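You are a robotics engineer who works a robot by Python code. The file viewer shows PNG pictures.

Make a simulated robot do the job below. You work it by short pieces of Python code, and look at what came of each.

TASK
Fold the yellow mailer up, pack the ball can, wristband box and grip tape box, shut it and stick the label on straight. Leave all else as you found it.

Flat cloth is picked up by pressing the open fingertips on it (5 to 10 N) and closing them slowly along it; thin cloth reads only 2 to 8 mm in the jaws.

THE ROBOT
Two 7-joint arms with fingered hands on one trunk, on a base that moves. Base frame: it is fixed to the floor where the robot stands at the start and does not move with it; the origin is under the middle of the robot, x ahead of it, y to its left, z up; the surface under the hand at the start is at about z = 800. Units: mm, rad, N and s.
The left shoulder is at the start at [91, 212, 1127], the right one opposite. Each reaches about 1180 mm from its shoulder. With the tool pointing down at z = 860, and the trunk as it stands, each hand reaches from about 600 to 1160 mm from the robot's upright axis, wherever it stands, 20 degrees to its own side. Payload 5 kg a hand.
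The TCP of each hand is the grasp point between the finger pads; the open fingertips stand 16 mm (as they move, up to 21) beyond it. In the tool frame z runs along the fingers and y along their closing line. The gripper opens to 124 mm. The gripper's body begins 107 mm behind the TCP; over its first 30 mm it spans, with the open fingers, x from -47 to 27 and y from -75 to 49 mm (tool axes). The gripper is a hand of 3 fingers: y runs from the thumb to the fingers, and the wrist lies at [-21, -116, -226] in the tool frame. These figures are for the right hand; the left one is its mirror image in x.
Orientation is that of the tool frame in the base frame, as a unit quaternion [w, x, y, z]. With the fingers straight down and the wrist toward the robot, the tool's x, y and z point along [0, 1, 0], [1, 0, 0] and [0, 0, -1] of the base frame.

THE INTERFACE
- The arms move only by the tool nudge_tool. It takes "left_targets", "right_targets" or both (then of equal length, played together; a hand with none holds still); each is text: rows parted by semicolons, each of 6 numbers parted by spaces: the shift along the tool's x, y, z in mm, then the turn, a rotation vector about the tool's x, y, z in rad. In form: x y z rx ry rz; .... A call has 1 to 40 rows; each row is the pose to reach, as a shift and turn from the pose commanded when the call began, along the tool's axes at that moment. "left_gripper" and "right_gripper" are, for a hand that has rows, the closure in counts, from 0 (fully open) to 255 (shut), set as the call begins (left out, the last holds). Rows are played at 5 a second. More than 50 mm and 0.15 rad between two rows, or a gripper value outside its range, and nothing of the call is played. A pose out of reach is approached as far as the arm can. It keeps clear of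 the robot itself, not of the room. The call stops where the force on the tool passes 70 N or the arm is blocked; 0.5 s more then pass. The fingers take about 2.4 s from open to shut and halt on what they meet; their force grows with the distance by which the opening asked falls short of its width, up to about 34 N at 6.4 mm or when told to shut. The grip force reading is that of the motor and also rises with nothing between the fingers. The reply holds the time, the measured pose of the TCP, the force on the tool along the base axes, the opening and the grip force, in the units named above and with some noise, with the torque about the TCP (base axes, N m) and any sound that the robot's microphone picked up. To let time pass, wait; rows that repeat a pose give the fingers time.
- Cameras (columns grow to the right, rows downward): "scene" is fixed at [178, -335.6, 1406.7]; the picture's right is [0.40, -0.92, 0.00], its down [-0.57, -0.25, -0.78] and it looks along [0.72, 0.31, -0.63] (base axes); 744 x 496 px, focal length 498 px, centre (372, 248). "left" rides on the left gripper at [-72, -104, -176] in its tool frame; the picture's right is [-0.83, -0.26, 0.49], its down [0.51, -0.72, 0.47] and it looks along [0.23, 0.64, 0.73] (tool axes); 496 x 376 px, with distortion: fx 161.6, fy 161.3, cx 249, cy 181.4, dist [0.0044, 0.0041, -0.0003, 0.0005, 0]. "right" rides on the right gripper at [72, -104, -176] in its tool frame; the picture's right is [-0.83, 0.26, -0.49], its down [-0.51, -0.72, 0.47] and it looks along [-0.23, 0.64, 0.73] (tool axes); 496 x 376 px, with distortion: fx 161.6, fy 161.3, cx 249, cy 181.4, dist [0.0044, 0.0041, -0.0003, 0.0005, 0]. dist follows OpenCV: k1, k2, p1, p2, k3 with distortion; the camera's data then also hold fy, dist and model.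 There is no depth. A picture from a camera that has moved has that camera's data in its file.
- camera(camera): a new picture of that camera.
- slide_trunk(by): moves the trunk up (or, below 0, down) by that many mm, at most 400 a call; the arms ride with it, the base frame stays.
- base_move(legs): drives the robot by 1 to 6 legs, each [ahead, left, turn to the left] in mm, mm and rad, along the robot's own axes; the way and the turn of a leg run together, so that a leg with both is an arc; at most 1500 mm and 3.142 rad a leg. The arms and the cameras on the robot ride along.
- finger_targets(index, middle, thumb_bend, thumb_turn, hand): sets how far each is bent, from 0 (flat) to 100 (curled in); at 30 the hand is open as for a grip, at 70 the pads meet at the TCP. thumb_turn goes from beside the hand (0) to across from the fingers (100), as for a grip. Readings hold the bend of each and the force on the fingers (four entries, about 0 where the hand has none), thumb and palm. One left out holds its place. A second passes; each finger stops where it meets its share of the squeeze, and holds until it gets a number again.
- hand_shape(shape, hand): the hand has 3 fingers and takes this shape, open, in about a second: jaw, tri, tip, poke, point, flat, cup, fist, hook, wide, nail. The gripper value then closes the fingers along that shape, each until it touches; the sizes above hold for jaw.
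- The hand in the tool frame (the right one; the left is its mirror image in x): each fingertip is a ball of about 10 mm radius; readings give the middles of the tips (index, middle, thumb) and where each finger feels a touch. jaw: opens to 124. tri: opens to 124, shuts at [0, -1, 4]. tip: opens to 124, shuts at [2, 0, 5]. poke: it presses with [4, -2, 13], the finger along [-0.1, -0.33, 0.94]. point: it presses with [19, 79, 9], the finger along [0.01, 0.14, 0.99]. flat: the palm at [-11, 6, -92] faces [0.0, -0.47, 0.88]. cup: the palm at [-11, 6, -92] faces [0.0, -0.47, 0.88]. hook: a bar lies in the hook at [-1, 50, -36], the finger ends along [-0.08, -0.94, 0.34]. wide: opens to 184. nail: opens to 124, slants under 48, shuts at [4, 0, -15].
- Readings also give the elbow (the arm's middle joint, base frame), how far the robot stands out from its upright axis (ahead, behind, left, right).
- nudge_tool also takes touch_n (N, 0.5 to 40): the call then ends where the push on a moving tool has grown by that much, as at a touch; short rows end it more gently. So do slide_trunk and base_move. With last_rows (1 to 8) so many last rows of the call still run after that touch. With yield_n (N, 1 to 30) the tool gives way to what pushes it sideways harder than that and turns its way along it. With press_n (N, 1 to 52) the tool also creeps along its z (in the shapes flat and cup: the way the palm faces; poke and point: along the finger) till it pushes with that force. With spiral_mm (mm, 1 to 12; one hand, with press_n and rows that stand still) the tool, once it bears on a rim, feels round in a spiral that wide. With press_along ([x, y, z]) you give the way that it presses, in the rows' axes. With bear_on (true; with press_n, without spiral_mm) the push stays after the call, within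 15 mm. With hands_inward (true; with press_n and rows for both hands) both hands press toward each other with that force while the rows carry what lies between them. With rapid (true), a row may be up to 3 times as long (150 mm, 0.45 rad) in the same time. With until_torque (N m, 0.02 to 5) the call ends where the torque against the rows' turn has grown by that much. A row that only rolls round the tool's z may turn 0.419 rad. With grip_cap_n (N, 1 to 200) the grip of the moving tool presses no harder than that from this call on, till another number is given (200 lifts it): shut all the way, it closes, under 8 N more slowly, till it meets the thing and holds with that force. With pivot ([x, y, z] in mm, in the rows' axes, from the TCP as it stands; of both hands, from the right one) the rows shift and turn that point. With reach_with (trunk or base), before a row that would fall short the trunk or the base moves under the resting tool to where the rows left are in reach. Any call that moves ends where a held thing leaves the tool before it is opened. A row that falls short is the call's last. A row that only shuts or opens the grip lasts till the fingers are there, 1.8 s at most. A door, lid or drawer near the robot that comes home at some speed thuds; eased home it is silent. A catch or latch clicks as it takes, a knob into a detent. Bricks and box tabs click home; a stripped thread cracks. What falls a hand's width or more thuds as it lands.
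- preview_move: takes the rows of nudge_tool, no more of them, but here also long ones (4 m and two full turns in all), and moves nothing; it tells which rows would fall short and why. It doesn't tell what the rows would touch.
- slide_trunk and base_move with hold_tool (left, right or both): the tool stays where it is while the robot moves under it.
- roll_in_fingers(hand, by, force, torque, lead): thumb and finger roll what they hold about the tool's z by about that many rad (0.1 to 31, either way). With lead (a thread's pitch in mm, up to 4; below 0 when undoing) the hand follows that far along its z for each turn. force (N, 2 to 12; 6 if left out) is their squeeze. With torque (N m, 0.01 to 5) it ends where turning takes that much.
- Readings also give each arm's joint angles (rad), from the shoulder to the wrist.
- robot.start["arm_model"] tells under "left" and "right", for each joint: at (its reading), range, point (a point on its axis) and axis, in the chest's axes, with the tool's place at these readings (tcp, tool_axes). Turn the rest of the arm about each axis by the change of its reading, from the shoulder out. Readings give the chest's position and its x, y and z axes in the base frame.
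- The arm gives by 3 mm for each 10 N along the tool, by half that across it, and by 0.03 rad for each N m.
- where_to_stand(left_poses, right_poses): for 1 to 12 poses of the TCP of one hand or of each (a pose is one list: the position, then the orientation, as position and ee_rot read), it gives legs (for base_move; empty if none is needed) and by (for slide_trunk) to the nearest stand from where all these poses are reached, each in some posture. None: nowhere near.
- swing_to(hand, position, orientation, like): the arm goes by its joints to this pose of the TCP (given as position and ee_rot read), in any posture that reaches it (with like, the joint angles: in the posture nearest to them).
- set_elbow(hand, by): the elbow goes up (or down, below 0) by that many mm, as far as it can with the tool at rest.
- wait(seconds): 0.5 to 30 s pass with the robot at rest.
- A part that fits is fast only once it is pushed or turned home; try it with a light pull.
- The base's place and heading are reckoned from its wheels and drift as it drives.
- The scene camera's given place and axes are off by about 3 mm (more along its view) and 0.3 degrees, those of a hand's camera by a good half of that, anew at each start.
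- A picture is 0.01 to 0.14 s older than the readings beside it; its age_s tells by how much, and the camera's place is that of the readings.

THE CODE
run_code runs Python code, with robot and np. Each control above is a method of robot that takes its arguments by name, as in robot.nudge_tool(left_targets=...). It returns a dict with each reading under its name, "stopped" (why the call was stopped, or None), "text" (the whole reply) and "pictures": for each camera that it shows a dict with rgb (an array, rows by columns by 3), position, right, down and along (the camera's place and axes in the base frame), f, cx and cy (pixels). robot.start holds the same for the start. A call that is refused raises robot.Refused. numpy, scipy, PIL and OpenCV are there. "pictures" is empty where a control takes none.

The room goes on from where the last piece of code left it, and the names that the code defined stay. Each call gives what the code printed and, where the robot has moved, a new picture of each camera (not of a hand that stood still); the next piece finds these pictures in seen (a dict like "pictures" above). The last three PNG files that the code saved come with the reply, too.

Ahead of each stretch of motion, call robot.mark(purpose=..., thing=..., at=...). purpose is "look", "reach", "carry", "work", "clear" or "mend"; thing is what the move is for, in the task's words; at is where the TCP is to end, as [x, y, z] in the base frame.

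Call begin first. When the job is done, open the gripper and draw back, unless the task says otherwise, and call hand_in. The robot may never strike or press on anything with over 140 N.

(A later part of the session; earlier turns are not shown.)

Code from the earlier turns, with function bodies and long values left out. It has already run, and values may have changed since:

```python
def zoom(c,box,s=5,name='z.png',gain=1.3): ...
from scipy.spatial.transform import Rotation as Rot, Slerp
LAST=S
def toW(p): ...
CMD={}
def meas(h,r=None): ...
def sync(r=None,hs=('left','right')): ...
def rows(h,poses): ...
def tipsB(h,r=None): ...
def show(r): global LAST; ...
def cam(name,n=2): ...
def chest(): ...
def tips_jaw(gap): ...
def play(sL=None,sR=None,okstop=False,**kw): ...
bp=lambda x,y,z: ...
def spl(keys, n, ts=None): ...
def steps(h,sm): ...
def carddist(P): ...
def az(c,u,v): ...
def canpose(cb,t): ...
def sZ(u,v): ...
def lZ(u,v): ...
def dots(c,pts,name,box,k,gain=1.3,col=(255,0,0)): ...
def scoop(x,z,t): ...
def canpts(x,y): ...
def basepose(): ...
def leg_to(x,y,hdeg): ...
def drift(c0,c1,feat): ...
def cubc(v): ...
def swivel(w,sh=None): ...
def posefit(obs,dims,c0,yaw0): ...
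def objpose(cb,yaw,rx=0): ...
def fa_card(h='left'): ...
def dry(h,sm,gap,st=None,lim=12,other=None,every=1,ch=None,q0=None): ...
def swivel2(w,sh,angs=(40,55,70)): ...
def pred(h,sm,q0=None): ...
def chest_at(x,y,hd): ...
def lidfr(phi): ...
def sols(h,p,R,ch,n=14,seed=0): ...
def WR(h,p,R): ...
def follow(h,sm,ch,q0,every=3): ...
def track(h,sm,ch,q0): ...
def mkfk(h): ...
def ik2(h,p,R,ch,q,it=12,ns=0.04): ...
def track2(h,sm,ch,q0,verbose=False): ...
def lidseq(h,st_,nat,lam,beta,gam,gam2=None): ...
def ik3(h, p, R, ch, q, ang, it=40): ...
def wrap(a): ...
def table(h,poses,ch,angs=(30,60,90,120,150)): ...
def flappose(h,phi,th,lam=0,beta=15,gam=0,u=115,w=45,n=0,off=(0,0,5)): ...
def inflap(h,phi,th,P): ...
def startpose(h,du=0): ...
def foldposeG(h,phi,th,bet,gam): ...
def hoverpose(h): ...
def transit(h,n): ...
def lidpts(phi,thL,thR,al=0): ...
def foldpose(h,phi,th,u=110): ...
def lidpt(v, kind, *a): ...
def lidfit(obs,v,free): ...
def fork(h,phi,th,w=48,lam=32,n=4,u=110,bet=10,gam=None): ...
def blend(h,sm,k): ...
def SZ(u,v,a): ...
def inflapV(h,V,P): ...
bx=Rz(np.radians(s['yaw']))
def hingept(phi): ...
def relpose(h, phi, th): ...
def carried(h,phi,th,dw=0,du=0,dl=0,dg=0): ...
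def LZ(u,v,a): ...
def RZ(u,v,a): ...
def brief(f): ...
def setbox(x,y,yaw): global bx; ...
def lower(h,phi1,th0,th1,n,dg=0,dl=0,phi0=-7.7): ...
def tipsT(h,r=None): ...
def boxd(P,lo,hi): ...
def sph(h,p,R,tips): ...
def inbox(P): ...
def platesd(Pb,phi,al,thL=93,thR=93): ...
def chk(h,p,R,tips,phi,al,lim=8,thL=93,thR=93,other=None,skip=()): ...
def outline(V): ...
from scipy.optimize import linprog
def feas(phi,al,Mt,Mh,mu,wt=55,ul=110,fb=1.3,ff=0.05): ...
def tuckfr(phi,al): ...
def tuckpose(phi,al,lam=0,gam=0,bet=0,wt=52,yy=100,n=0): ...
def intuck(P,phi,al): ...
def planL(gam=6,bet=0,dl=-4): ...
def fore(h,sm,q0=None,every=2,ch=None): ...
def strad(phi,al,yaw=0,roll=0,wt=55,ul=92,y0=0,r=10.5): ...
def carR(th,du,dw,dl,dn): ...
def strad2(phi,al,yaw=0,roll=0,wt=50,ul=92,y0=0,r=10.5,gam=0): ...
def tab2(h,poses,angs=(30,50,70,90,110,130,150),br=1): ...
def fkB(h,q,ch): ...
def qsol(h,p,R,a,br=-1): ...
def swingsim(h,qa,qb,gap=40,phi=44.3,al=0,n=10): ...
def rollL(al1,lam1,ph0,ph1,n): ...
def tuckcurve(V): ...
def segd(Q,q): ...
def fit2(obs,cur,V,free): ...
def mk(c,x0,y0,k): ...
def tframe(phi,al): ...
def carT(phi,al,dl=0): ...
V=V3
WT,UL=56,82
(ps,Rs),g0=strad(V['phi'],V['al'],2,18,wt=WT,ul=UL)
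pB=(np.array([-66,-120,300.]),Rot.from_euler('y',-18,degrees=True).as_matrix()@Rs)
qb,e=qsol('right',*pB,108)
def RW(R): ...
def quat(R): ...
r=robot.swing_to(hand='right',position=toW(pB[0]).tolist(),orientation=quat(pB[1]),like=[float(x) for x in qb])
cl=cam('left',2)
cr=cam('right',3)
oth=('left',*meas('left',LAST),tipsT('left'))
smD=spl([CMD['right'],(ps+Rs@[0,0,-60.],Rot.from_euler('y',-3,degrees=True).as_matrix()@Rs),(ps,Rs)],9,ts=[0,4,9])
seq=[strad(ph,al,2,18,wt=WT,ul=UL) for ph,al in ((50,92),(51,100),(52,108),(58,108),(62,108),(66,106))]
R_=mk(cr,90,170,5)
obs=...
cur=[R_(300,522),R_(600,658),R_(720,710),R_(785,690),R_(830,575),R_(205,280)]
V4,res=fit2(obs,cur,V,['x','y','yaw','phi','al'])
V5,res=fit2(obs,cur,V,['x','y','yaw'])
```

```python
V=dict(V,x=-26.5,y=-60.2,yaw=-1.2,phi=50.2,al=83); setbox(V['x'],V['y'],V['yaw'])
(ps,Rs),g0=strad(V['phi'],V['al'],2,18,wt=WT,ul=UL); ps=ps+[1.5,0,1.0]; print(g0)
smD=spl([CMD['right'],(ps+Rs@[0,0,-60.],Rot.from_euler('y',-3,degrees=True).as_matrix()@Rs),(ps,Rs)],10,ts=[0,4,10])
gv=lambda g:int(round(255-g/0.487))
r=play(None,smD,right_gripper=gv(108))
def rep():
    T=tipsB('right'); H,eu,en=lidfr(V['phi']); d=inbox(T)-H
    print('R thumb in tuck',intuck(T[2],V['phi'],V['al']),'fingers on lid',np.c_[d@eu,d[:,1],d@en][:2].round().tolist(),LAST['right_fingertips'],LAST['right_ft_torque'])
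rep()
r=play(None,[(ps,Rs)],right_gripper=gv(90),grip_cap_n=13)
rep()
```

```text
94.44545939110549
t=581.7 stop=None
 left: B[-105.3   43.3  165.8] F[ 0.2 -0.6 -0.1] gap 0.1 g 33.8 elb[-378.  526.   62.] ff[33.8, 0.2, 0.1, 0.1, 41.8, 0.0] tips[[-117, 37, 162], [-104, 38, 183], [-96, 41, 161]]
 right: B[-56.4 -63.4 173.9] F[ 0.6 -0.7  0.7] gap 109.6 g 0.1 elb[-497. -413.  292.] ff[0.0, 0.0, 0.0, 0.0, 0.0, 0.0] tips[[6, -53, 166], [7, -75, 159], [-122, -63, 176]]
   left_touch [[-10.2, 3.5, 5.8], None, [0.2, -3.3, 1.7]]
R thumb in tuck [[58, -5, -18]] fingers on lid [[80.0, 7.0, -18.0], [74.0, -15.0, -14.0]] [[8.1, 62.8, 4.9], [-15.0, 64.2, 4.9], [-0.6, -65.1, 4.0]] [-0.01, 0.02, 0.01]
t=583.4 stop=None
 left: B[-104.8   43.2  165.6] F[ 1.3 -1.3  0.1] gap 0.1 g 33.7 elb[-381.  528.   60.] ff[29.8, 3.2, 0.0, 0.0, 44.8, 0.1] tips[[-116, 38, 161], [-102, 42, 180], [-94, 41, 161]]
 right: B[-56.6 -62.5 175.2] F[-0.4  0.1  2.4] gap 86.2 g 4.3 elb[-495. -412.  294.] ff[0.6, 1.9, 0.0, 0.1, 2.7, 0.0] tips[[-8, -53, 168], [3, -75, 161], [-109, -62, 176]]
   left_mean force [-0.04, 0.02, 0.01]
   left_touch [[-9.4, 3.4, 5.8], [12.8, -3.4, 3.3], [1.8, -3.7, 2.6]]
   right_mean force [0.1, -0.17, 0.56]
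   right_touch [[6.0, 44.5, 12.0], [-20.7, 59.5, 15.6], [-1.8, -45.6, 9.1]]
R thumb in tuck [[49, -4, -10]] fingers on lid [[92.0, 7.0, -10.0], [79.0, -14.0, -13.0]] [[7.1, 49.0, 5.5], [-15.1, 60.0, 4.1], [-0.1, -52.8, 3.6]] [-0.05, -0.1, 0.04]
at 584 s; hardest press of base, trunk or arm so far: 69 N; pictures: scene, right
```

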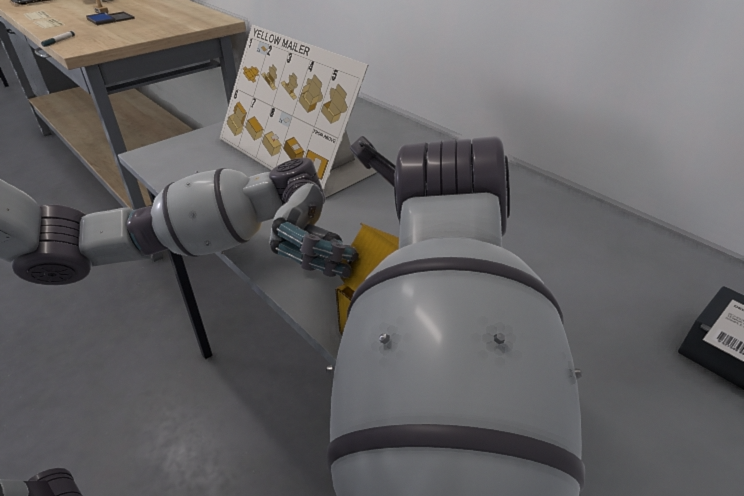

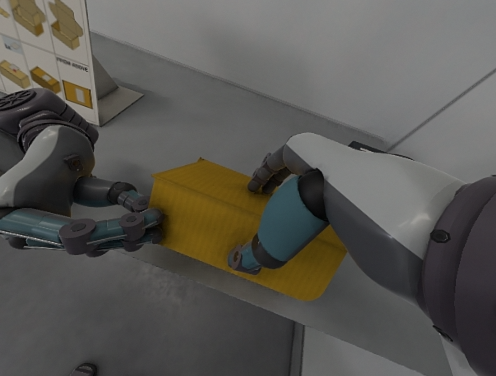

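```python
def feas2(phi,al,Mt,Mh,mut,mul,wt=50,ul=88,fb=1.3,ff=0.05):
    f=np.radians(phi);a=np.radians(al);th=f+a
    A=[[wt/1e3,0,0,0,0,0],[(wt+159*np.cos(a))/1e3,0.159*np.sin(a),ul/1e3,0,0,1],[-np.cos(th),-np.sin(th),-np.cos(f),-np.sin(f),1,0]]
    U=[[-mut,1,0,0,0,0],[-mut,-1,0,0,0,0],[0,0,-mul,1,0,0],[0,0,-mul,-1,0,0]]
    r=linprog([0,0,1,0,0,0],A_ub=U,b_ub=[0]*4,A_eq=A,b_eq=[Mt,Mh,0],bounds=[(0,None),(None,None),(0,None),(None,None),(-fb,fb),(-ff,ff)])
    return r.x.round(1) if r.success else None
for Mt,Mh in ((0.3,0.25),(0.38,0.25),(0.38,0.15)):
  for ul in (79,92,105):
    row=[]
    for al in (84,90,96,102,108):
        m=[m for m in (0.1,0.2,0.25,0.3,0.4,0.5,0.6,0.7,0.8,0.9,1.0) if feas2(50,al,Mt,Mh,0.95,m,ul=ul) is not None]
        row.append(m[0] if m else None)
    print(Mt,Mh,ul,row)
print(feas2(50,84,0.35,0.25,0.95,0.3),feas2(50,84,0.35,0.25,0.95,0.6))
cr=cam('right',3);cl=cam('left',3)
zoom(cr,(200,130,340,300),s=6,name='c.png',gain=2.0)
zoom(cl,(130,170,330,376),s=5,name='b.png',gain=2.2)
```

```text
0.3 0.25 79 [0.1, 0.1, 0.1, 0.1, 0.1]
0.3 0.25 92 [0.25, 0.1, 0.1, 0.1, 0.1]
0.3 0.25 105 [0.4, 0.25, 0.2, 0.1, 0.1]
0.38 0.25 79 [0.2, 0.1, 0.1, 0.1, 0.1]
0.38 0.25 92 [0.4, 0.2, 0.1, 0.1, 0.1]
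0.38 0.25 105 [0.6, 0.4, 0.25, 0.1, 0.1]
0.38 0.15 79 [0.3, 0.2, 0.1, 0.1, 0.1]
0.38 0.15 92 [0.5, 0.3, 0.2, 0.1, 0.1]
0.38 0.15 105 [0.7, 0.5, 0.3, 0.2, 0.1]
[ 7.  -6.1  9.1  2.7 -1.3 -0. ] [ 7.  -4.5  6.2  3.7 -1.3 -0. ]
at 584 s; hardest press of base, trunk or arm so far: 69 N; pictures: c.png, b.png
```

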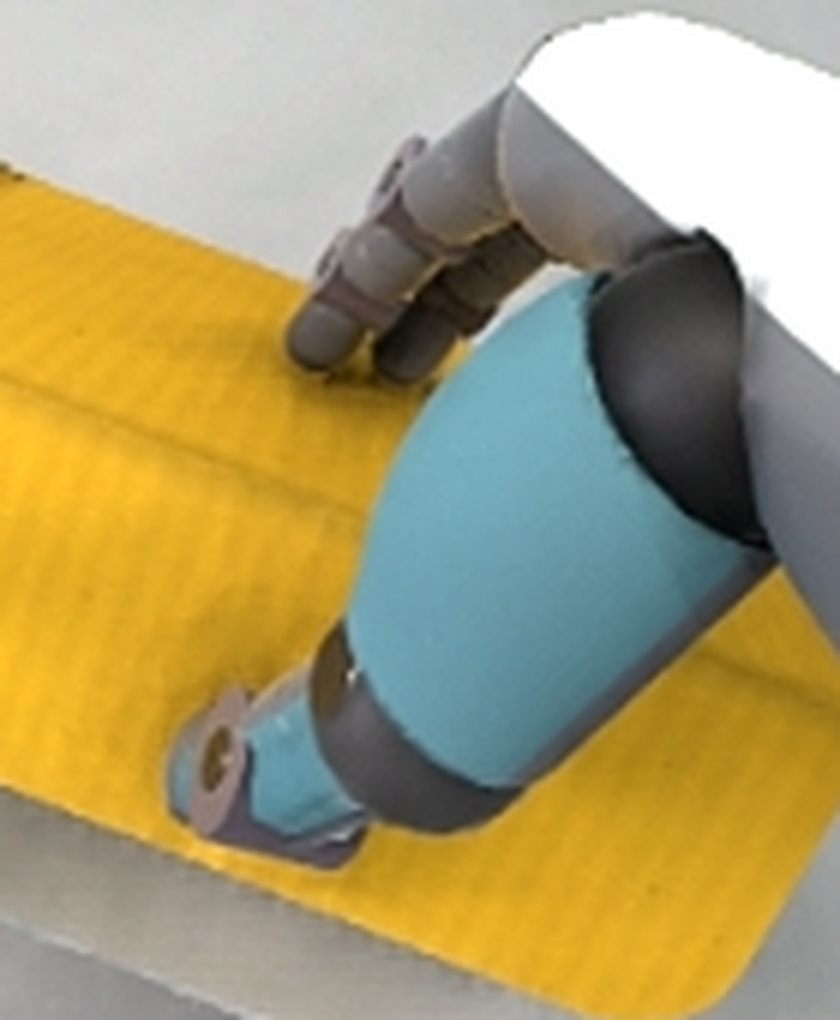

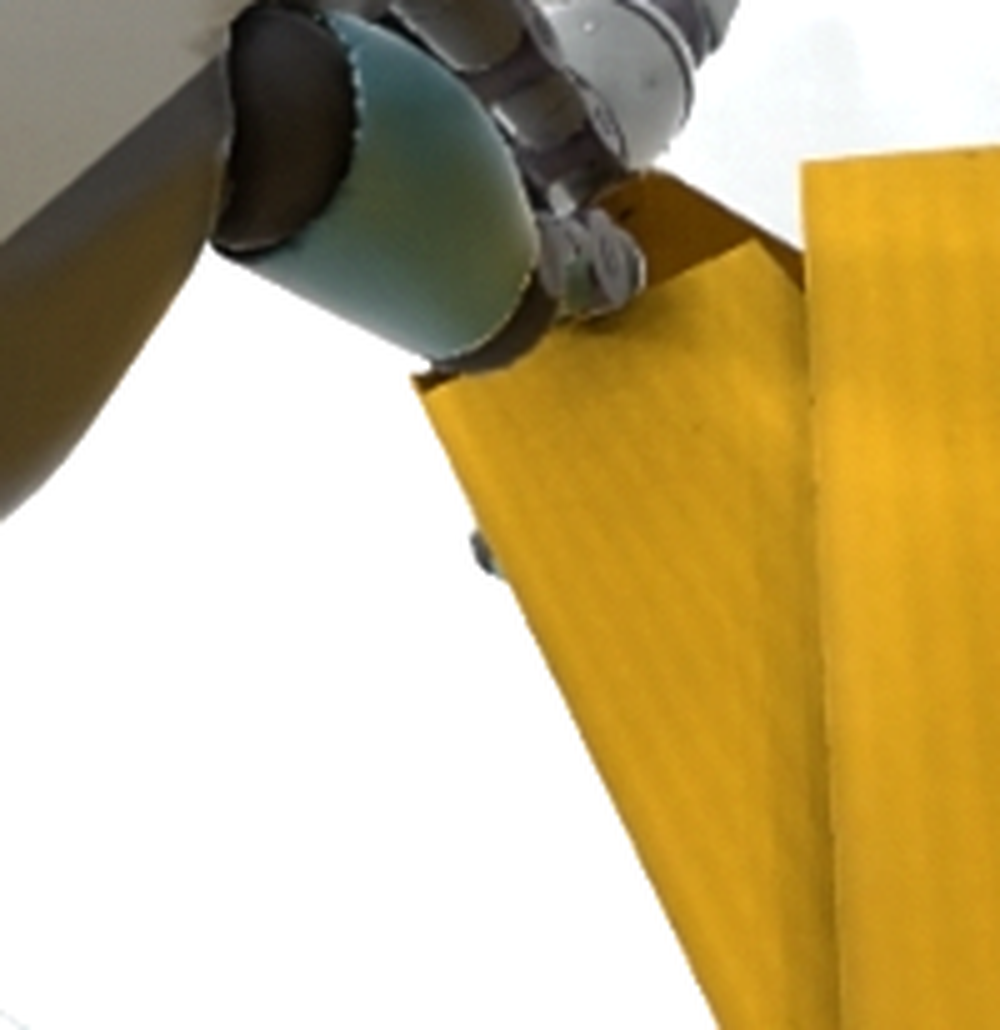

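```python
robot.mark(purpose='work',thing='tuck flap of the yellow mailer',at=toW(ps).tolist())
r=play(None,[(ps+[0.5,0,-1.5],Rot.from_euler('y',-1.5,degrees=True).as_matrix()@Rs)],right_gripper=80,grip_cap_n=14)
rep(); print(r['left_ft_torque'],r['right_bend'])
```

```text
t=584.2 stop=None
 left: B[-105.8   42.5  165.8] F[ 0.9 -0.8  0.9] gap 0.1 g 34.6 elb[-381.  528.   60.] ff[29.2, 3.2, 0.1, 0.0, 44.0, 0.0] tips[[-117, 37, 161], [-103, 41, 180], [-95, 40, 161]]
 right: B[-54.6 -63.9 174.9] F[-1.4  0.7  2.8] gap 85.2 g 0.1 elb[-501. -414.  292.] ff[0.1, 0.0, 0.0, 0.0, 2.8, 0.0] tips[[-6, -55, 168], [3, -76, 162], [-109, -62, 177]]
   left_touch [[-10.1, 2.8, 5.7], [12.7, -3.9, 3.1], [1.8, -4.4, 2.7]]
   right_touch [None, None, [-1.4, -47.2, 8.8]]
R thumb in tuck [[48, -4, -10]] fingers on lid [[91.0, 6.0, -12.0], [79.0, -15.0, -14.0]] [[7.1, 49.0, 5.5], [-14.9, 58.4, 4.1], [1.6, -53.9, 2.2]] [0.06, 0.14, 0.01]
[0.13, 0.4, 0.05] [45.0, 38.0, 43.0, 99.0]
at 584 s; hardest press of base, trunk or arm so far: 69 N; pictures: scene
```

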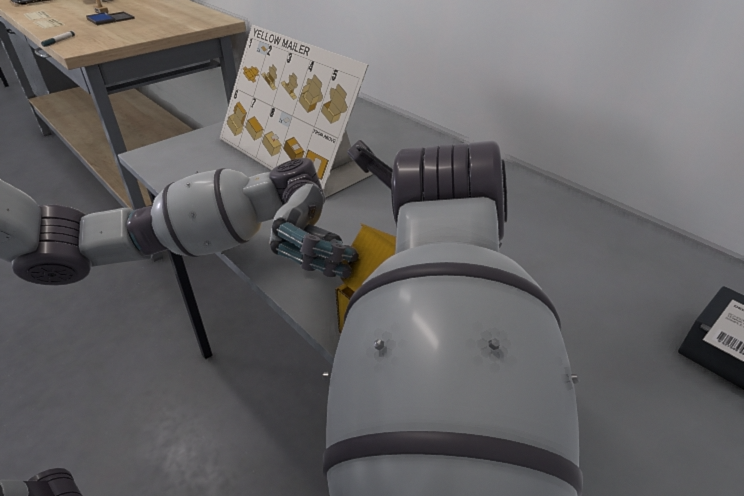

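```python
sync(LAST,['right'])
p,R=CMD['right']
r=play(None,[(p+[0,0,-2],R)]*2,right_gripper=94,grip_cap_n=14)
rep(); print(r['left_ft_torque'],r['right_bend'])
```

```text
t=584.9 stop=None
 left: B[-105.5   42.7  165.6] F[ 0.5 -0.6 -0.1] gap 0.1 g 33.8 elb[-381.  528.   60.] ff[29.0, 2.8, 0.0, 0.0, 47.1, 0.0] tips[[-117, 37, 161], [-102, 41, 180], [-95, 41, 161]]
 right: B[-54.7 -62.2 173.3] F[ 0.1 -0.6  6.1] gap 81.9 g 4.7 elb[-500. -413.  290.] ff[1.8, 2.0, 0.0, 0.1, 5.8, 0.0] tips[[-9, -51, 168], [3, -75, 162], [-108, -61, 174]]
   left_touch [[-10.0, 2.3, 5.7], [12.9, -5.1, 3.2], [2.0, -4.3, 2.9]]
   right_touch [[6.8, 42.0, 11.3], [-21.2, 57.3, 15.2], [-1.1, -45.8, 7.6]]
R thumb in tuck [[50, -2, -7]] fingers on lid [[93.0, 9.0, -10.0], [79.0, -14.0, -13.0]] [[8.8, 46.0, 5.3], [-15.1, 58.5, 3.4], [1.2, -52.7, 3.5]] [-0.01, 0.04, 0.03]
[0.16, 0.45, 0.08] [46.0, 39.0, 44.0, 99.0]
at 585 s; hardest press of base, trunk or arm so far: 69 N; pictures: scene, right
```

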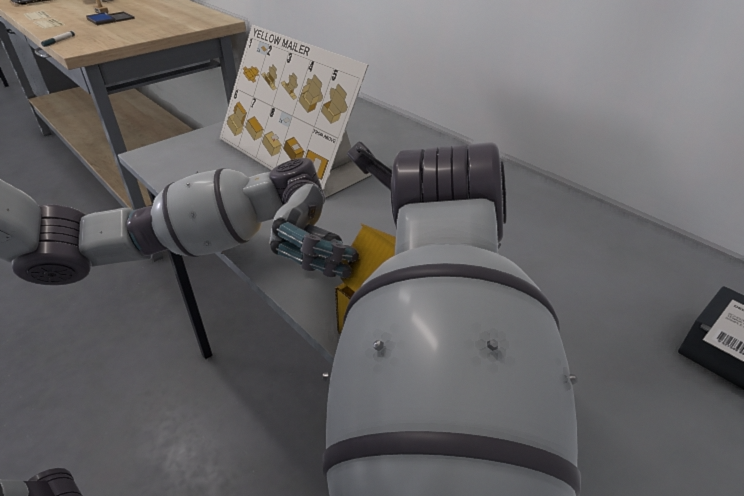

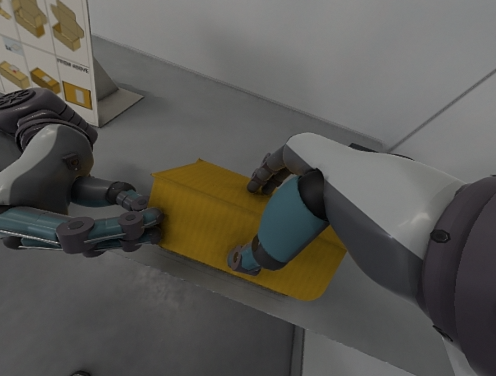

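```python
pL,RL=meas('left',LAST)
robot.mark(purpose='clear',thing='tuck flap of the yellow mailer',at=toW(pL+[0,45,0]).tolist())
r=robot.finger_targets(index=56,middle=56,thumb_bend=68,hand='left'); show(r); rep(); print(r['left_fingertips'],r['left_ft_torque'])
cr=cam('right',2);cl=cam('left',2)
dots(cr,outline(V),'c.png',(120,130,360,320),4.5,gain=2.0)
zoom(cl,(130,170,330,376),s=5,name='b.png',gain=2.2)
```

```text
t=586.2 stop=None
 left: B[-104.8   44.   168.9] F[ 4.1 -0.1 -3.4] gap 28.1 g 3.1 elb[-376.  525.   64.] ff[0.0, 0.1, 0.0, 0.0, 7.2, 0.0] tips[[-134, 34, 173], [-122, 36, 195], [-92, 42, 166]]
 right: B[-56.4 -62.8 173.7] F[-4.2 -0.2  6.3] gap 83.9 g 4.6 elb[-501. -415.  291.] ff[1.0, 1.6, 0.0, 0.0, 7.1, 0.1] tips[[-12, -52, 169], [-1, -76, 162], [-112, -62, 173]]
   left_mean force [1.22, -0.23, -3.16]
   left_touch [None, None, [5.3, -4.6, 2.1]]
   right_mean force [-1.16, 0.59, 6.62]
   right_touch [[6.8, 40.3, 10.1], [-21.0, 56.7, 16.2], [-2.0, -48.8, 8.7]]
R thumb in tuck [[53, -4, -9]] fingers on lid [[95.0, 8.0, -9.0], [82.0, -15.0, -11.0]] [[9.0, 45.1, 4.3], [-15.4, 56.3, 3.7], [0.1, -55.1, 4.1]] [0.06, 0.14, 0.01]
[[-8.3, 29.5, 5.9], [17.1, 26.6, 5.4], [1.8, -12.8, 3.3]] [0.03, 0.04, 0.01]
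at 586 s; hardest press of base, trunk or arm so far: 69 N; pictures: scene, left, c.png, b.png
```

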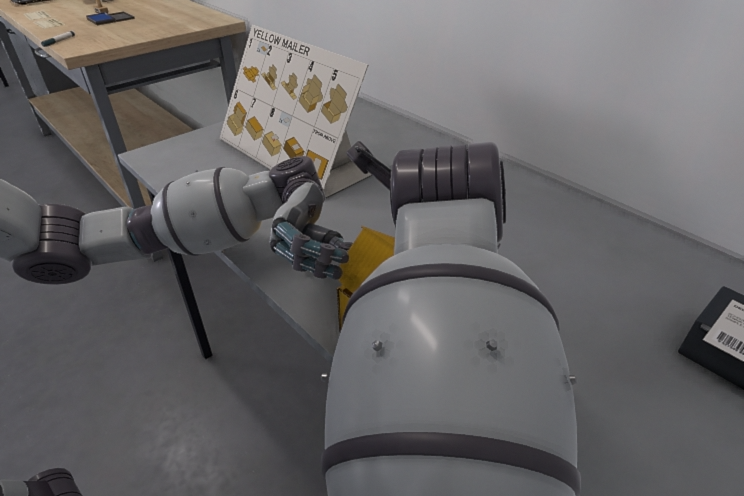

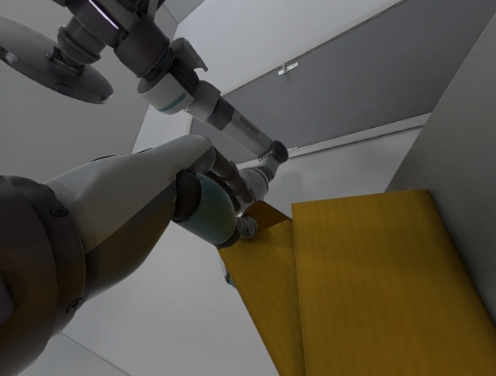

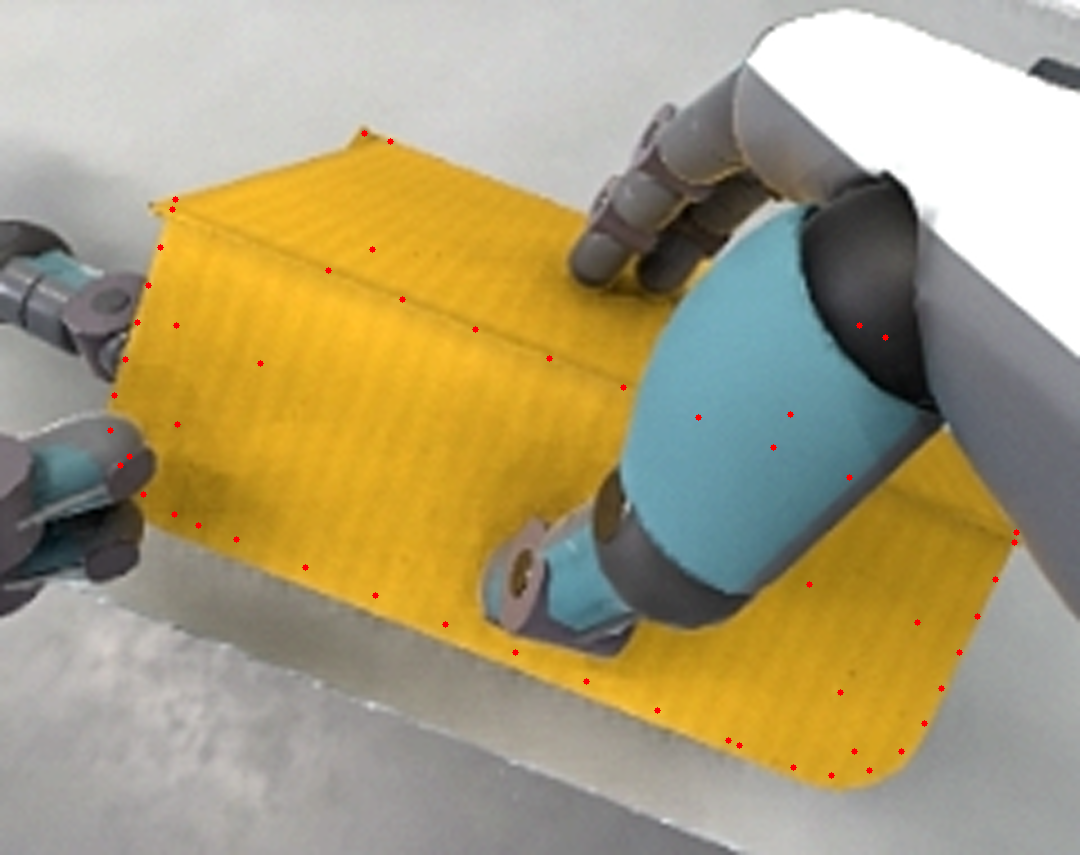

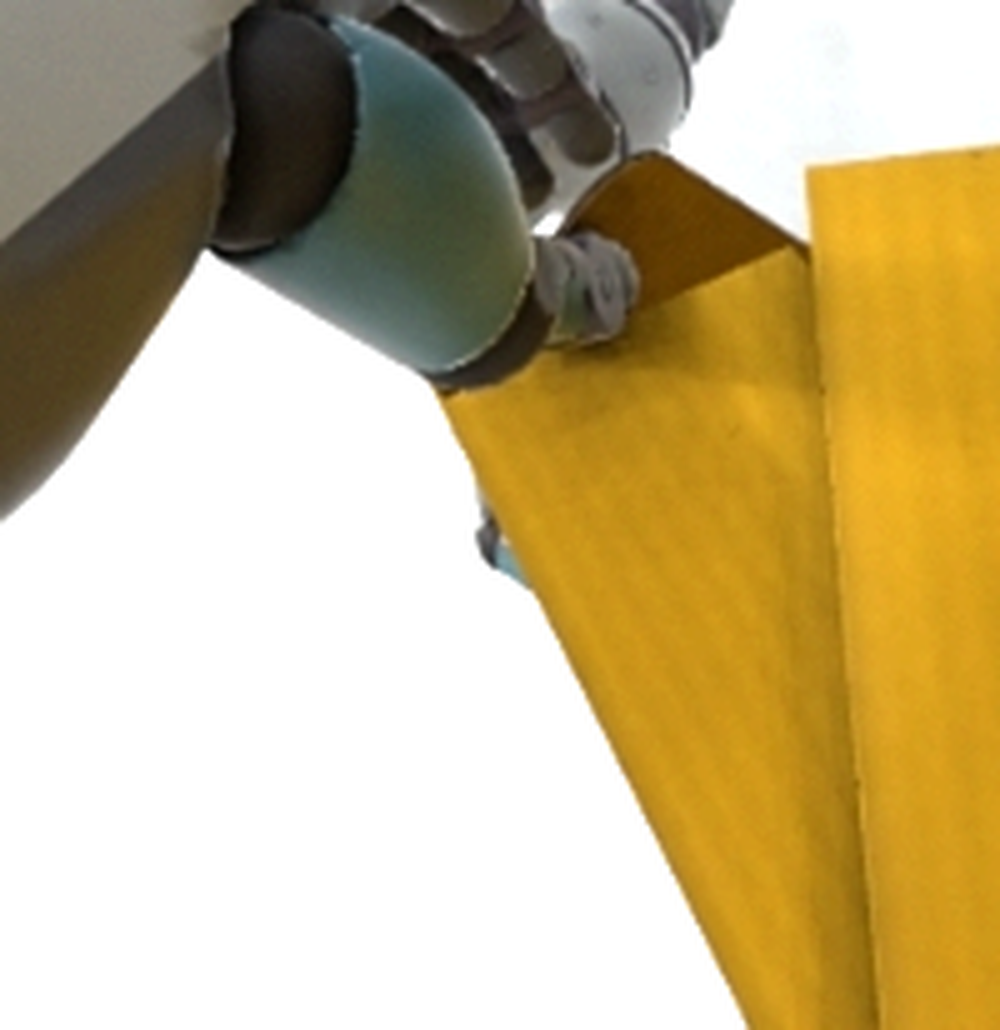

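```python
print(LAST['right_bend'])
b=LAST['right_bend']
r=robot.finger_targets(index=b[0]+2,middle=b[1]+2,thumb_bend=b[2]+1,hand='right'); show(r); rep(); print(r['right_bend'],r['left_fingertips'],r['left_ft_torque'])
```

```text
[47.0, 40.0, 42.0, 99.0]
t=587.1 stop=None
 left: B[-104.7   44.   168.7] F[ 4.4  0.1 -4.3] gap 25.8 g 5.2 elb[-376.  525.   64.] ff[0.0, 0.0, 0.1, 0.0, 9.9, 0.1] tips[[-134, 34, 172], [-122, 36, 195], [-94, 42, 164]]
 right: B[-55.4 -62.7 174.2] F[-3.6  0.   7.6] gap 80.4 g 8.7 elb[-503. -412.  289.] ff[2.2, 5.6, 0.0, 0.0, 10.3, 0.1] tips[[-15, -52, 168], [-3, -75, 162], [-110, -63, 174]]
   left_mean force [3.0, -1.21, -3.73]
   left_touch [None, None, [4.2, -2.9, 2.1]]
   right_mean force [-2.28, 1.3, 6.69]
   right_touch [[6.1, 36.9, 12.0], [-22.0, 52.9, 16.6], [-1.2, -49.0, 9.2]]
R thumb in tuck [[51, -5, -9]] fingers on lid [[97.0, 8.0, -6.0], [83.0, -15.0, -9.0]] [[7.9, 40.5, 6.5], [-15.7, 52.8, 4.9], [-0.5, -54.4, 3.1]] [-0.03, -0.08, 0.13]
[49.0, 42.0, 44.0, 99.0] [[-8.3, 29.5, 5.9], [17.1, 26.6, 5.4], [-0.4, -11.2, 3.4]] [0.08, -0.01, 0.07]
at 587 s; hardest press of base, trunk or arm so far: 69 N; pictures: scene, right
```

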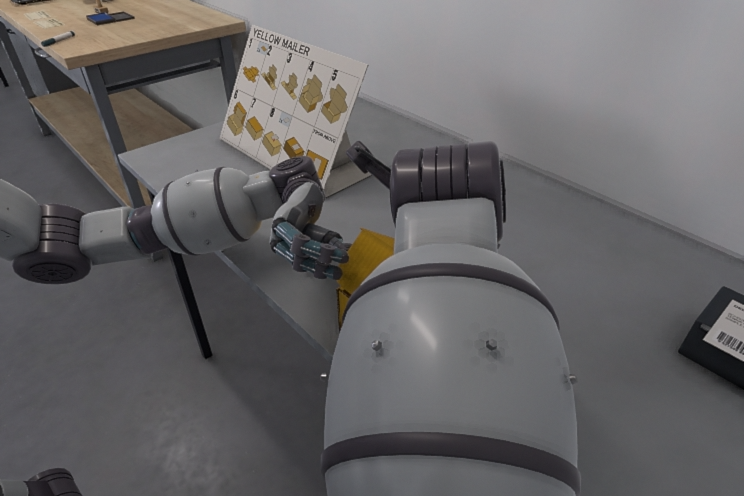

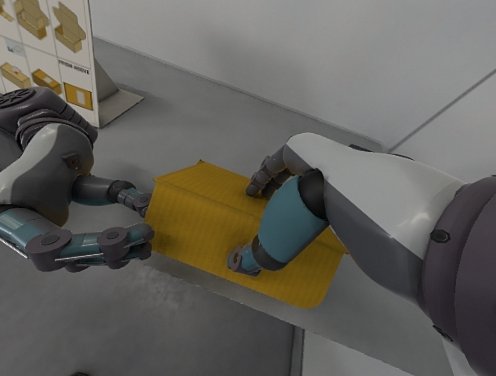

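```python
sync(LAST)
pL,RL=CMD['left']; A,ew,ni=tuckfr(52,84); niB=bx@ni
sm=[(pL+niB*3+bx[:,1]*4,RL),(pL+niB*5+bx[:,1]*12,RL),(pL+niB*6+bx[:,1]*24,RL),(pL+niB*6+bx[:,1]*38,RL),(pL+niB*6+bx[:,1]*48,RL)]
r=play(sm,None); rep(); print(r['right_bend'])
cr=cam('right',3);cl=cam('left',3)
dots(cr,outline(V),'c.png',(120,130,360,320),4.5,gain=2.0)
dots(cl,outline(V),'b.png',(180,150,460,376),4,gain=2.2)
```

```text
t=588.8 stop=stopped in row 5 (right hand): the held thing left the tool; the commanded pose is now the measured one
 left: B[-101.    87.3  164.2] F[ 0.4  0.3 -0.6] gap 22.3 g 0.0 elb[-384.  554.   62.] ff[0.0, 0.0, 0.1, 0.1, 0.1, 0.0] tips[[-132, 79, 169], [-123, 79, 191], [-95, 87, 163]]
 right: B[-56.5 -62.9 173.1] F[-1.3 -0.6  1.2] gap 82.5 g 1.4 elb[-501. -415.  293.] ff[0.0, 0.0, 0.2, 0.0, 2.0, 0.0] tips[[-14, -53, 168], [-4, -75, 160], [-112, -64, 174]]
   right_touch [None, None, [-3.9, -47.3, 9.5]]
   stopped in row 5 (right hand) the held thing left the tool; the commanded pose is now the measured one
  off by left [-1.6 -4.6 -0.3]
Traceback (most recent call last):
  File "code415", line 5, in <module>
    r=play(sm,None); rep(); print(r['right_bend'])
  File "code98", line 19, in play
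    if r['stopped'] and not okstop and 'touch_n' not in kw: raise Halt(str(r['stopped']))
                                                            ^^^^^^^^^^^^^^^^^^^^^^^^^^^^^
Halt: stopped in row 5 (right hand): the held thing left the tool; the commanded pose is now the measured one
at 589 s; hardest press of base, trunk or arm so far: 69 N; pictures: scene, left
```

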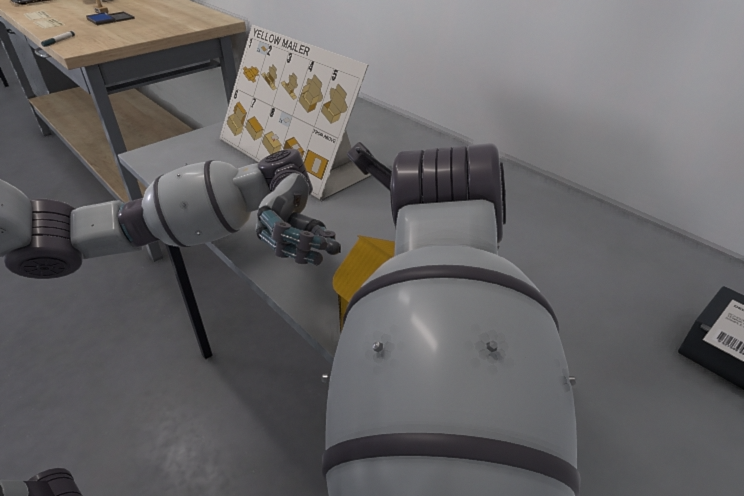

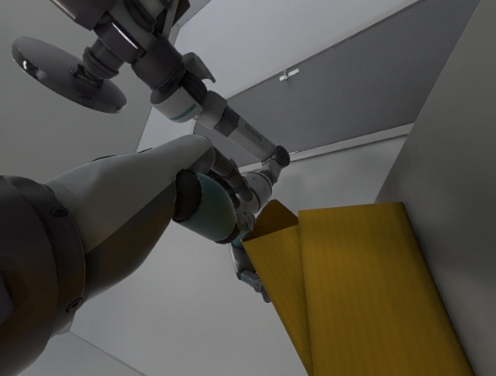

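```python
cs=cam('scene',3);cr=cam('right',3);cl=cam('left',3)
zoom(cr,(120,130,380,320),s=4.2,name='c.png',gain=2.0)
zoom(cl,(200,170,480,376),s=4,name='b.png',gain=2.2)
zoom(cs,(300,210,420,350),s=6,name='a.png',gain=1.7)
print(LAST['right_fingertips'],LAST['right_bend'])
```

```text
[[8.2, 42.5, 5.2], [-15.3, 53.2, 5.4], [-1.7, -55.1, 2.7]] [49.0, 42.0, 44.0, 100.0]
at 589 s; hardest press of base, trunk or arm so far: 69 N; pictures: c.png, b.png, a.png
```

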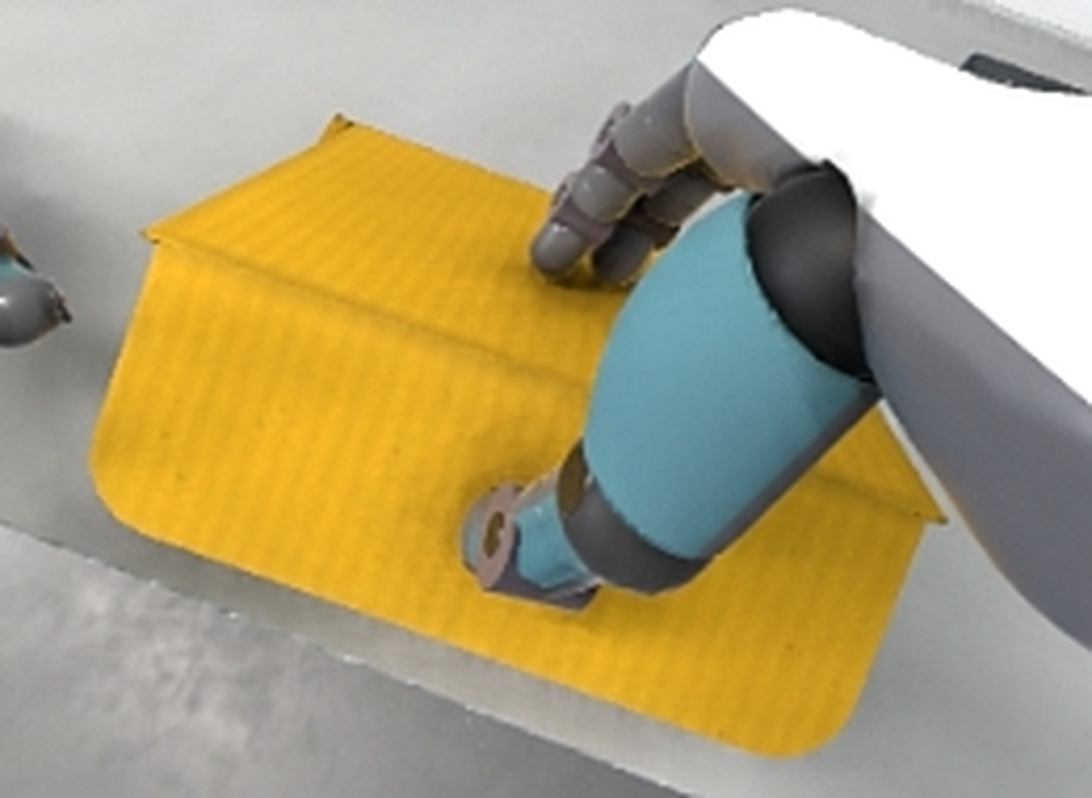

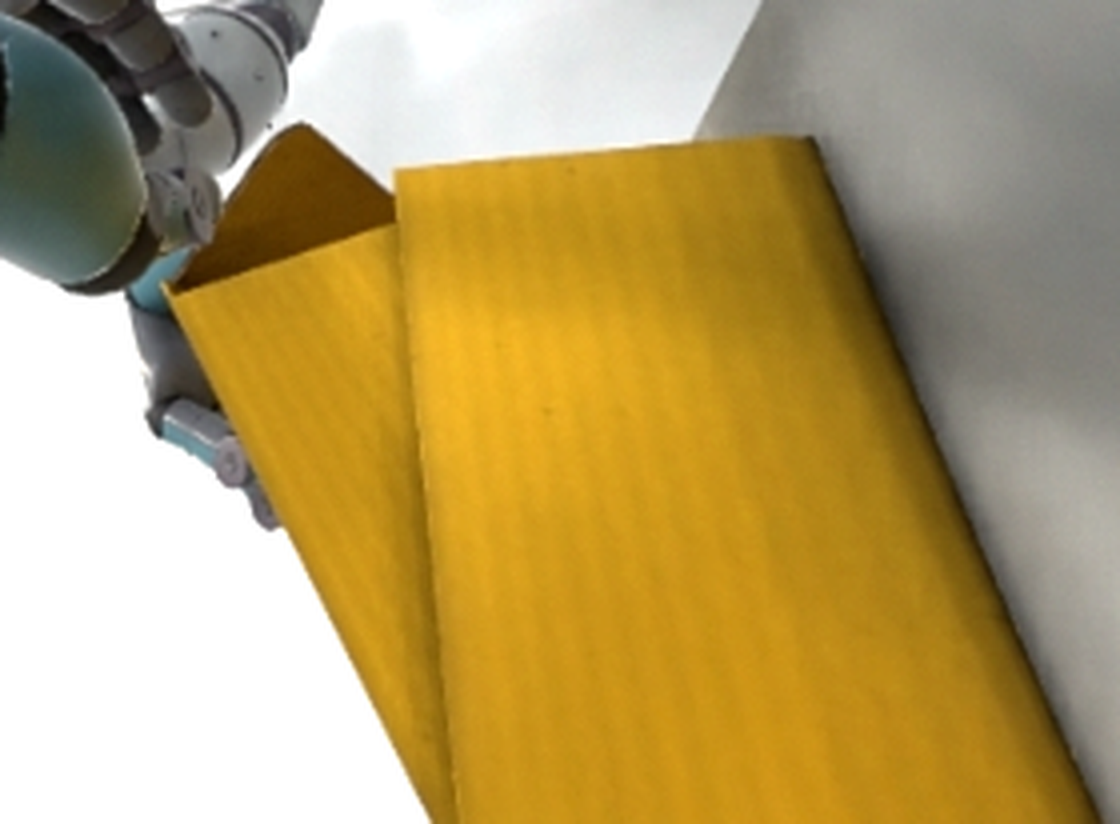

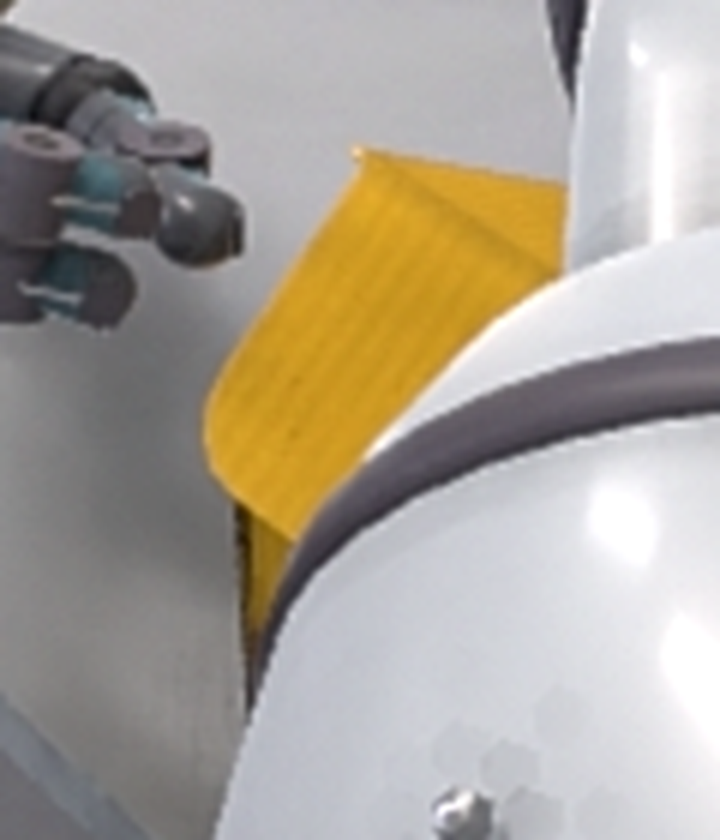

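```python
S_=mk(cs,300,210,6);L_=mk(cl,200,170,4);R_=mk(cr,120,130,4.2)
obs=[R_(338,115,'box',81,129,101),R_(143,234,'lid',159,120),R_(948,520,'lid',159,-120),R_(158,243,'tuck',0,113),R_(924,521,'tuck',0,-113),
 L_(395,169,'box',-81,129,101),L_(813,136,'box',-81,129,0),L_(163,284,'lid',159,120),S_(354,151,'lid',159,120),S_(245,725,'box',-81,129,0)]
cur=[R_(92,470),R_(125,525),R_(400,625),R_(780,758),R_(850,715),R_(890,610),L_(303,123),L_(360,168),L_(250,165),S_(203,430),S_(260,520),S_(270,305)]
V6,res=fit2(obs,cur,dict(V,phi=57,al=68),['x','y','yaw','phi','al'])
print(V6,res)
V=V6; setbox(V['x'],V['y'],V['yaw']); rep()
dots(cr,outline(V),'c.png',(120,130,380,320),4.2,gain=2.0)
```

```text
{'x': -20.8, 'y': -61.5, 'yaw': 0.8, 'phi': 56.2, 'thL': 89, 'thR': 89, 'al': 68.6, 'hx': 0} [-0.2, 0.4, -1.1, -1.0, -0.2, 0.9, 0.9, -1.1, -0.2, -1.4, 2.5, 0.2, 5.3, -1.1, 2.4, -0.7, -0.9, 0.6, 1.8, 4.5, 0.3, 0.6, 0.1, 0.1, 0.5, 0.1, 0.5, 0.7, 0.6, 0.2, 0.7, 0.6]
R thumb in tuck [[42, -2, -10]] fingers on lid [[100.0, 9.0, -13.0], [87.0, -14.0, -12.0]] [[8.2, 42.5, 5.2], [-15.3, 53.2, 5.4], [-1.7, -55.1, 2.7]] [0.04, 0.08, 0.01]
at 589 s; hardest press of base, trunk or arm so far: 69 N; pictures: c.png
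```

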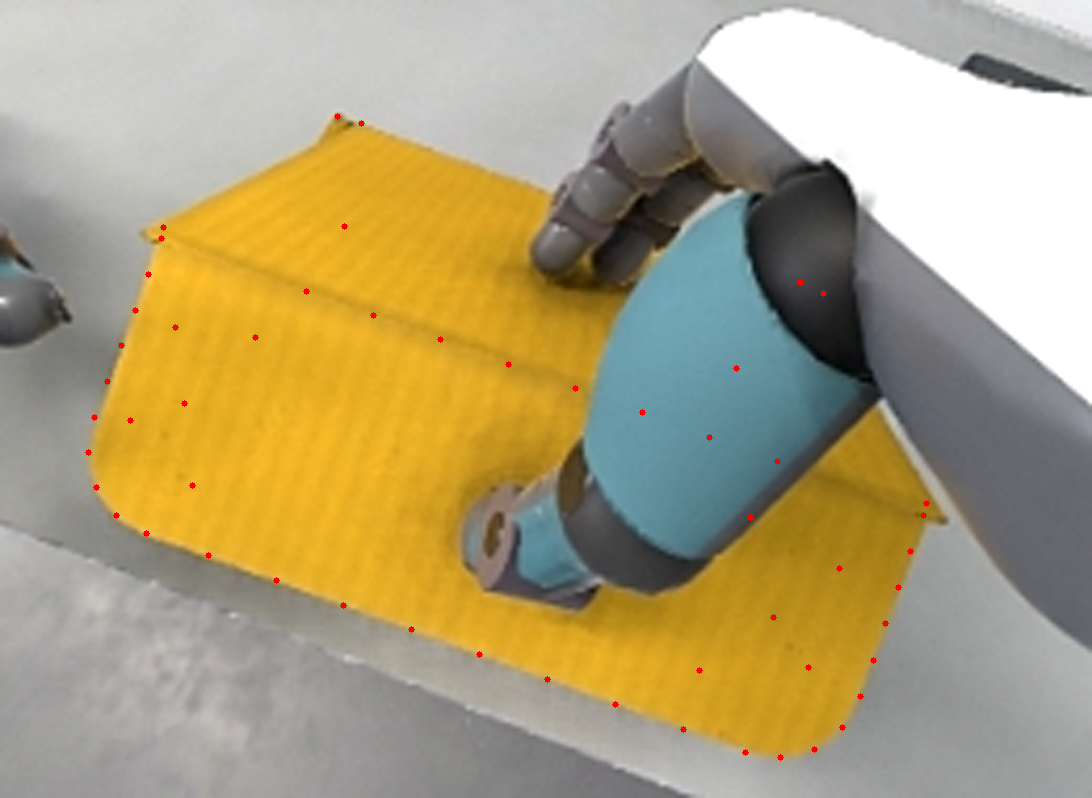

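```python
sync(LAST); ch=chest()
tL=tipsT('left'); print(tL, LAST['left_joint angles'])
def stoppose(psi=62,tl=10,yaw=0,gapx=3,y=10,z=84):
    ps_=np.radians(psi); zt=np.array([0,-np.cos(ps_),-np.sin(ps_)]); xt=np.array([1.,0,0])
    R=np.column_stack([xt,np.cross(zt,xt),zt])
    R=Rot.from_euler('z',yaw,degrees=True).as_matrix()@Rot.from_euler('y',tl,degrees=True).as_matrix()@R
    ti=tL[0]*[-1,1,1]
    return bp(82.5+10+gapx,y,z)-bx@R@ti,bx@R
othR=('right',*meas('right',LAST),tipsT('right'))
for psi in (55,65,75):
  for tl in (5,12):
    p,R=stoppose(psi,tl)
    W=WR('left',p,R)
    print(psi,tl,p.round(),W.round(),round(np.linalg.norm(W-[-625,446,480])),chk('left',p,R,tL,V['phi'],V['al'],lim=15,other=othR))
tab2('left',[('now',CMD['left'])]+[('%d'%psi,stoppose(psi,10)) for psi in (55,65,75)],angs=(60,90,120,150))
brief(carddist);brief(fa_card)
```

```text
[[  7.8  30.8   4.5]
 [-15.6  31.    4.7]
 [ -1.1  -5.5   1.1]] [0.834, 0.278, -0.578, 1.621, -0.918, 1.419, 0.56]
55 5 [ 81. -22.  69.] [109. 203. 186.] 827 ['back:idx 1', 'wl:th 6', 'lid:idx 0', 'fL:th 2']
55 12 [ 79. -22.  69.] [121. 203. 180.] 840 ['back:th 2', 'wl:th 8', 'lid:idx 3', 'fL:th 5']
65 5 [ 81. -20.  74.] [113. 181. 228.] 824 ['back:idx 1', 'lid:idx 0']
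65 12 [ 80. -20.  74.] [130. 181. 222.] 841 ['back:idxT 2', 'lid:idx 3']
75 5 [ 82. -19.  80.] [117. 152. 265.] 826 ['back:idx 0', 'lid:idx -0']
75 12 [ 81. -19.  79.] [138. 152. 259.] 847 ['back:idxT 2', 'lid:idx 2']
now       ( 0.6  1.2 -0.6) ( 0.1  1.1 -0.2) (-0.5  1.2  0.2) (-0.9  1.4  0.6) [-14. 326. 143.]
55        ( 0.5  0.7  1.2) (-0.3  0.6  1.7) (-1.0  0.8  2.0) (-1.5  1.1  2.1) [118. 203. 182.]
65        ( 0.2  0.6  1.5) (-0.6  0.7  2.0) (-1.2  0.9  2.2) (-1.7  1.2  2.2) [125. 181. 224.]
75        (-0.1  0.6  1.8) (-0.9  0.8  2.2) (-1.4  1.0  2.3) (-1.8  1.3  2.3) [132. 152. 261.]
carddist (P) : np .atleast_2d|self P call1 =>P; CARD 't' [] CARD 'b' [] {-} =>u; np .linalg .norm|self u call1 =>Lu, u; Lu {/} =>u; CARD 'n' [] u np .dot|self CARD 'n' [] u call2 {*} {-} =>n, n; np .linalg .norm|self n call1 {/=} =>n; P CARD 'b' [] {-} =>d; np .clip|self d, u {@} 0 Lu call3 =>a; np .clip|self d, n {@} 0 425 call3 =>b; np .linalg .norm|self d, a None None b_slice2 None b_tuple2 [] u {*} {-} b None None b_slice2 None b_tuple2 [] n {*} {-} 1 ('axis',) call_kw return_value

fa_card (h='left') : arm h call1 =>J, J; 4 [] J 5 [] {-} =>u, u; np .linalg .norm|self u call1 {/=} =>u; int carddist J 5 [] FT_ None None b_slice2 None b_tuple2 [] u {*} {+} call1 FR_ {-} .min|self call0 call1 np .round|self J 3 [] call1 np .round|self J 5 [] call1 b_tuple3 return_value
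at 589 s; hardest press of base, trunk or arm so far: 69 N; pictures: none, as the robot has not moved
```

```python
pT,RT=stoppose(70,14,gapx=4,y=6,z=84)
p0,R0_=CMD['left']; sl=Slerp([0,1],Rot.from_matrix([R0_,RT]))
ks=[(p0,R0_),(np.array([-62,112,186.]),sl(0.22).as_matrix()),(np.array([25,102,185.]),sl(0.55).as_matrix()),(np.array([92,45,150.]),sl(0.85).as_matrix()),(pT+[14,8,16],RT),(pT,RT)]
sm=spl(ks,19,ts=[0,3.4,8,12.3,16,19]); print(steps('left',sm))
q=np.array(LAST['left_joint angles'])
for i,(p,R) in enumerate(sm):
    q,e,JJ=ik2('left',p,R,ch,q,it=20); E=np.array(JJ[3]);W=WR('left',p,R); Q=E+(W-E)*np.linspace(0,1,25)[:,None]
    nm,P_,r_=sph('left',p,R,tL)
    print(i,p.round(),round(e,1),np.round(q[3:],1),'E',E.round(),'tab',round(boxd(Q,(-142,-520,-30),(567,900,0)).min()-74),'card',round(min(carddist(Q).min()-74,(carddist(P_)-r_).min())),chk('left',p,R,tL,V['phi'],V['al'],lim=22,other=othR))
print(robot.preview_move(left_targets=rows('left',sm))['text'])
```

```text
(np.float64(27.0), 0.126)
0 [-92.  98. 173.] 0.0 [ 1.7 -0.9  1.3  0.7] E [-377.  580.   77.] tab 55 card 129 []
1 [-80. 107. 181.] 0.0 [ 1.7 -0.9  1.3  0.8] E [-367.  600.   91.] tab 69 card 132 []
2 [-68. 112. 186.] 0.0 [ 1.7 -0.9  1.2  0.9] E [-355.  615.  104.] tab 82 card 134 []
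3 [-53. 112. 186.] 0.0 [ 1.7 -0.9  1.1  1. ] E [-342.  624.  119.] tab 92 card 133 []
4 [-34. 111. 186.] 0.0 [ 1.7 -0.9  1.1  1.2] E [-324.  630.  135.] tab 104 card 130 []
5 [-14. 108. 186.] 0.0 [ 1.6 -1.   1.   1.3] E [-304.  633.  154.] tab 116 card 125 []
6 [  6. 106. 185.] 0.0 [ 1.6 -1.   1.   1.4] E [-284.  633.  174.] tab 129 card 119 []
7 [ 25. 102. 185.] 0.0 [ 1.6 -1.   1.   1.6] E [-263.  630.  195.] tab 143 card 114 []
8 [ 44.  95. 182.] 0.0 [ 1.5 -1.   1.   1.7] E [-243.  622.  217.] tab 158 card 109 []
9 [ 64.  82. 174.] 0.0 [ 1.4 -1.   1.   1.8] E [-221.  606.  237.] tab 172 card 105 []
10 [ 81.  66. 164.] 0.0 [ 1.3 -1.1  1.   1.9] E [-201.  585.  257.] tab 188 card 107 []
11 [ 91.  50. 153.] 0.0 [ 1.3 -1.1  0.9  2. ] E [-185.  565.  276.] tab 203 card 115 []
12 [ 93.  33. 140.] 0.0 [ 1.2 -1.1  0.9  2.1] E [-175.  547.  287.] tab 212 card 124 []
13 [ 94.  13. 122.] 0.0 [ 1.2 -1.1  0.9  2.1] E [-167.  524.  294.] tab 200 card 135 []
14 [ 95.  -5. 104.] 0.0 [ 1.1 -1.   0.9  2.2] E [-160.  501.  301.] tab 188 card 145 ['back:idxT 19', 'lid:idxT 18']
15 [ 95. -16.  92.] 0.0 [ 1.  -1.   0.9  2.2] E [-155.  483.  309.] tab 180 card 152 ['back:idxT 17', 'lid:idxT 17']
16 [ 93. -20.  85.] 0.0 [ 1.  -1.   0.9  2.2] E [-155.  480.  309.] tab 173 card 153 ['back:idxT 15', 'lid:idxT 17']
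17 [ 88. -23.  79.] 0.0 [ 1.  -1.   0.9  2.2] E [-154.  481.  310.] tab 167 card 156 ['back:idxT 10', 'lid:idx 12']
18 [ 81. -24.  76.] 0.0 [ 1.1 -0.9  0.9  2.2] E [-154.  485.  312.] tab 164 card 158 ['back:idxT 3', 'lid:idx 4']
every row is in reach
left fingertips at the last pose, as now bent (base frame): [[762.0, -261.0, 883.0], [783.0, -270.0, 877.0], [782.0, -231.0, 872.0]]
at 589 s; hardest press of base, trunk or arm so far: 69 N; pictures: scene, right
```

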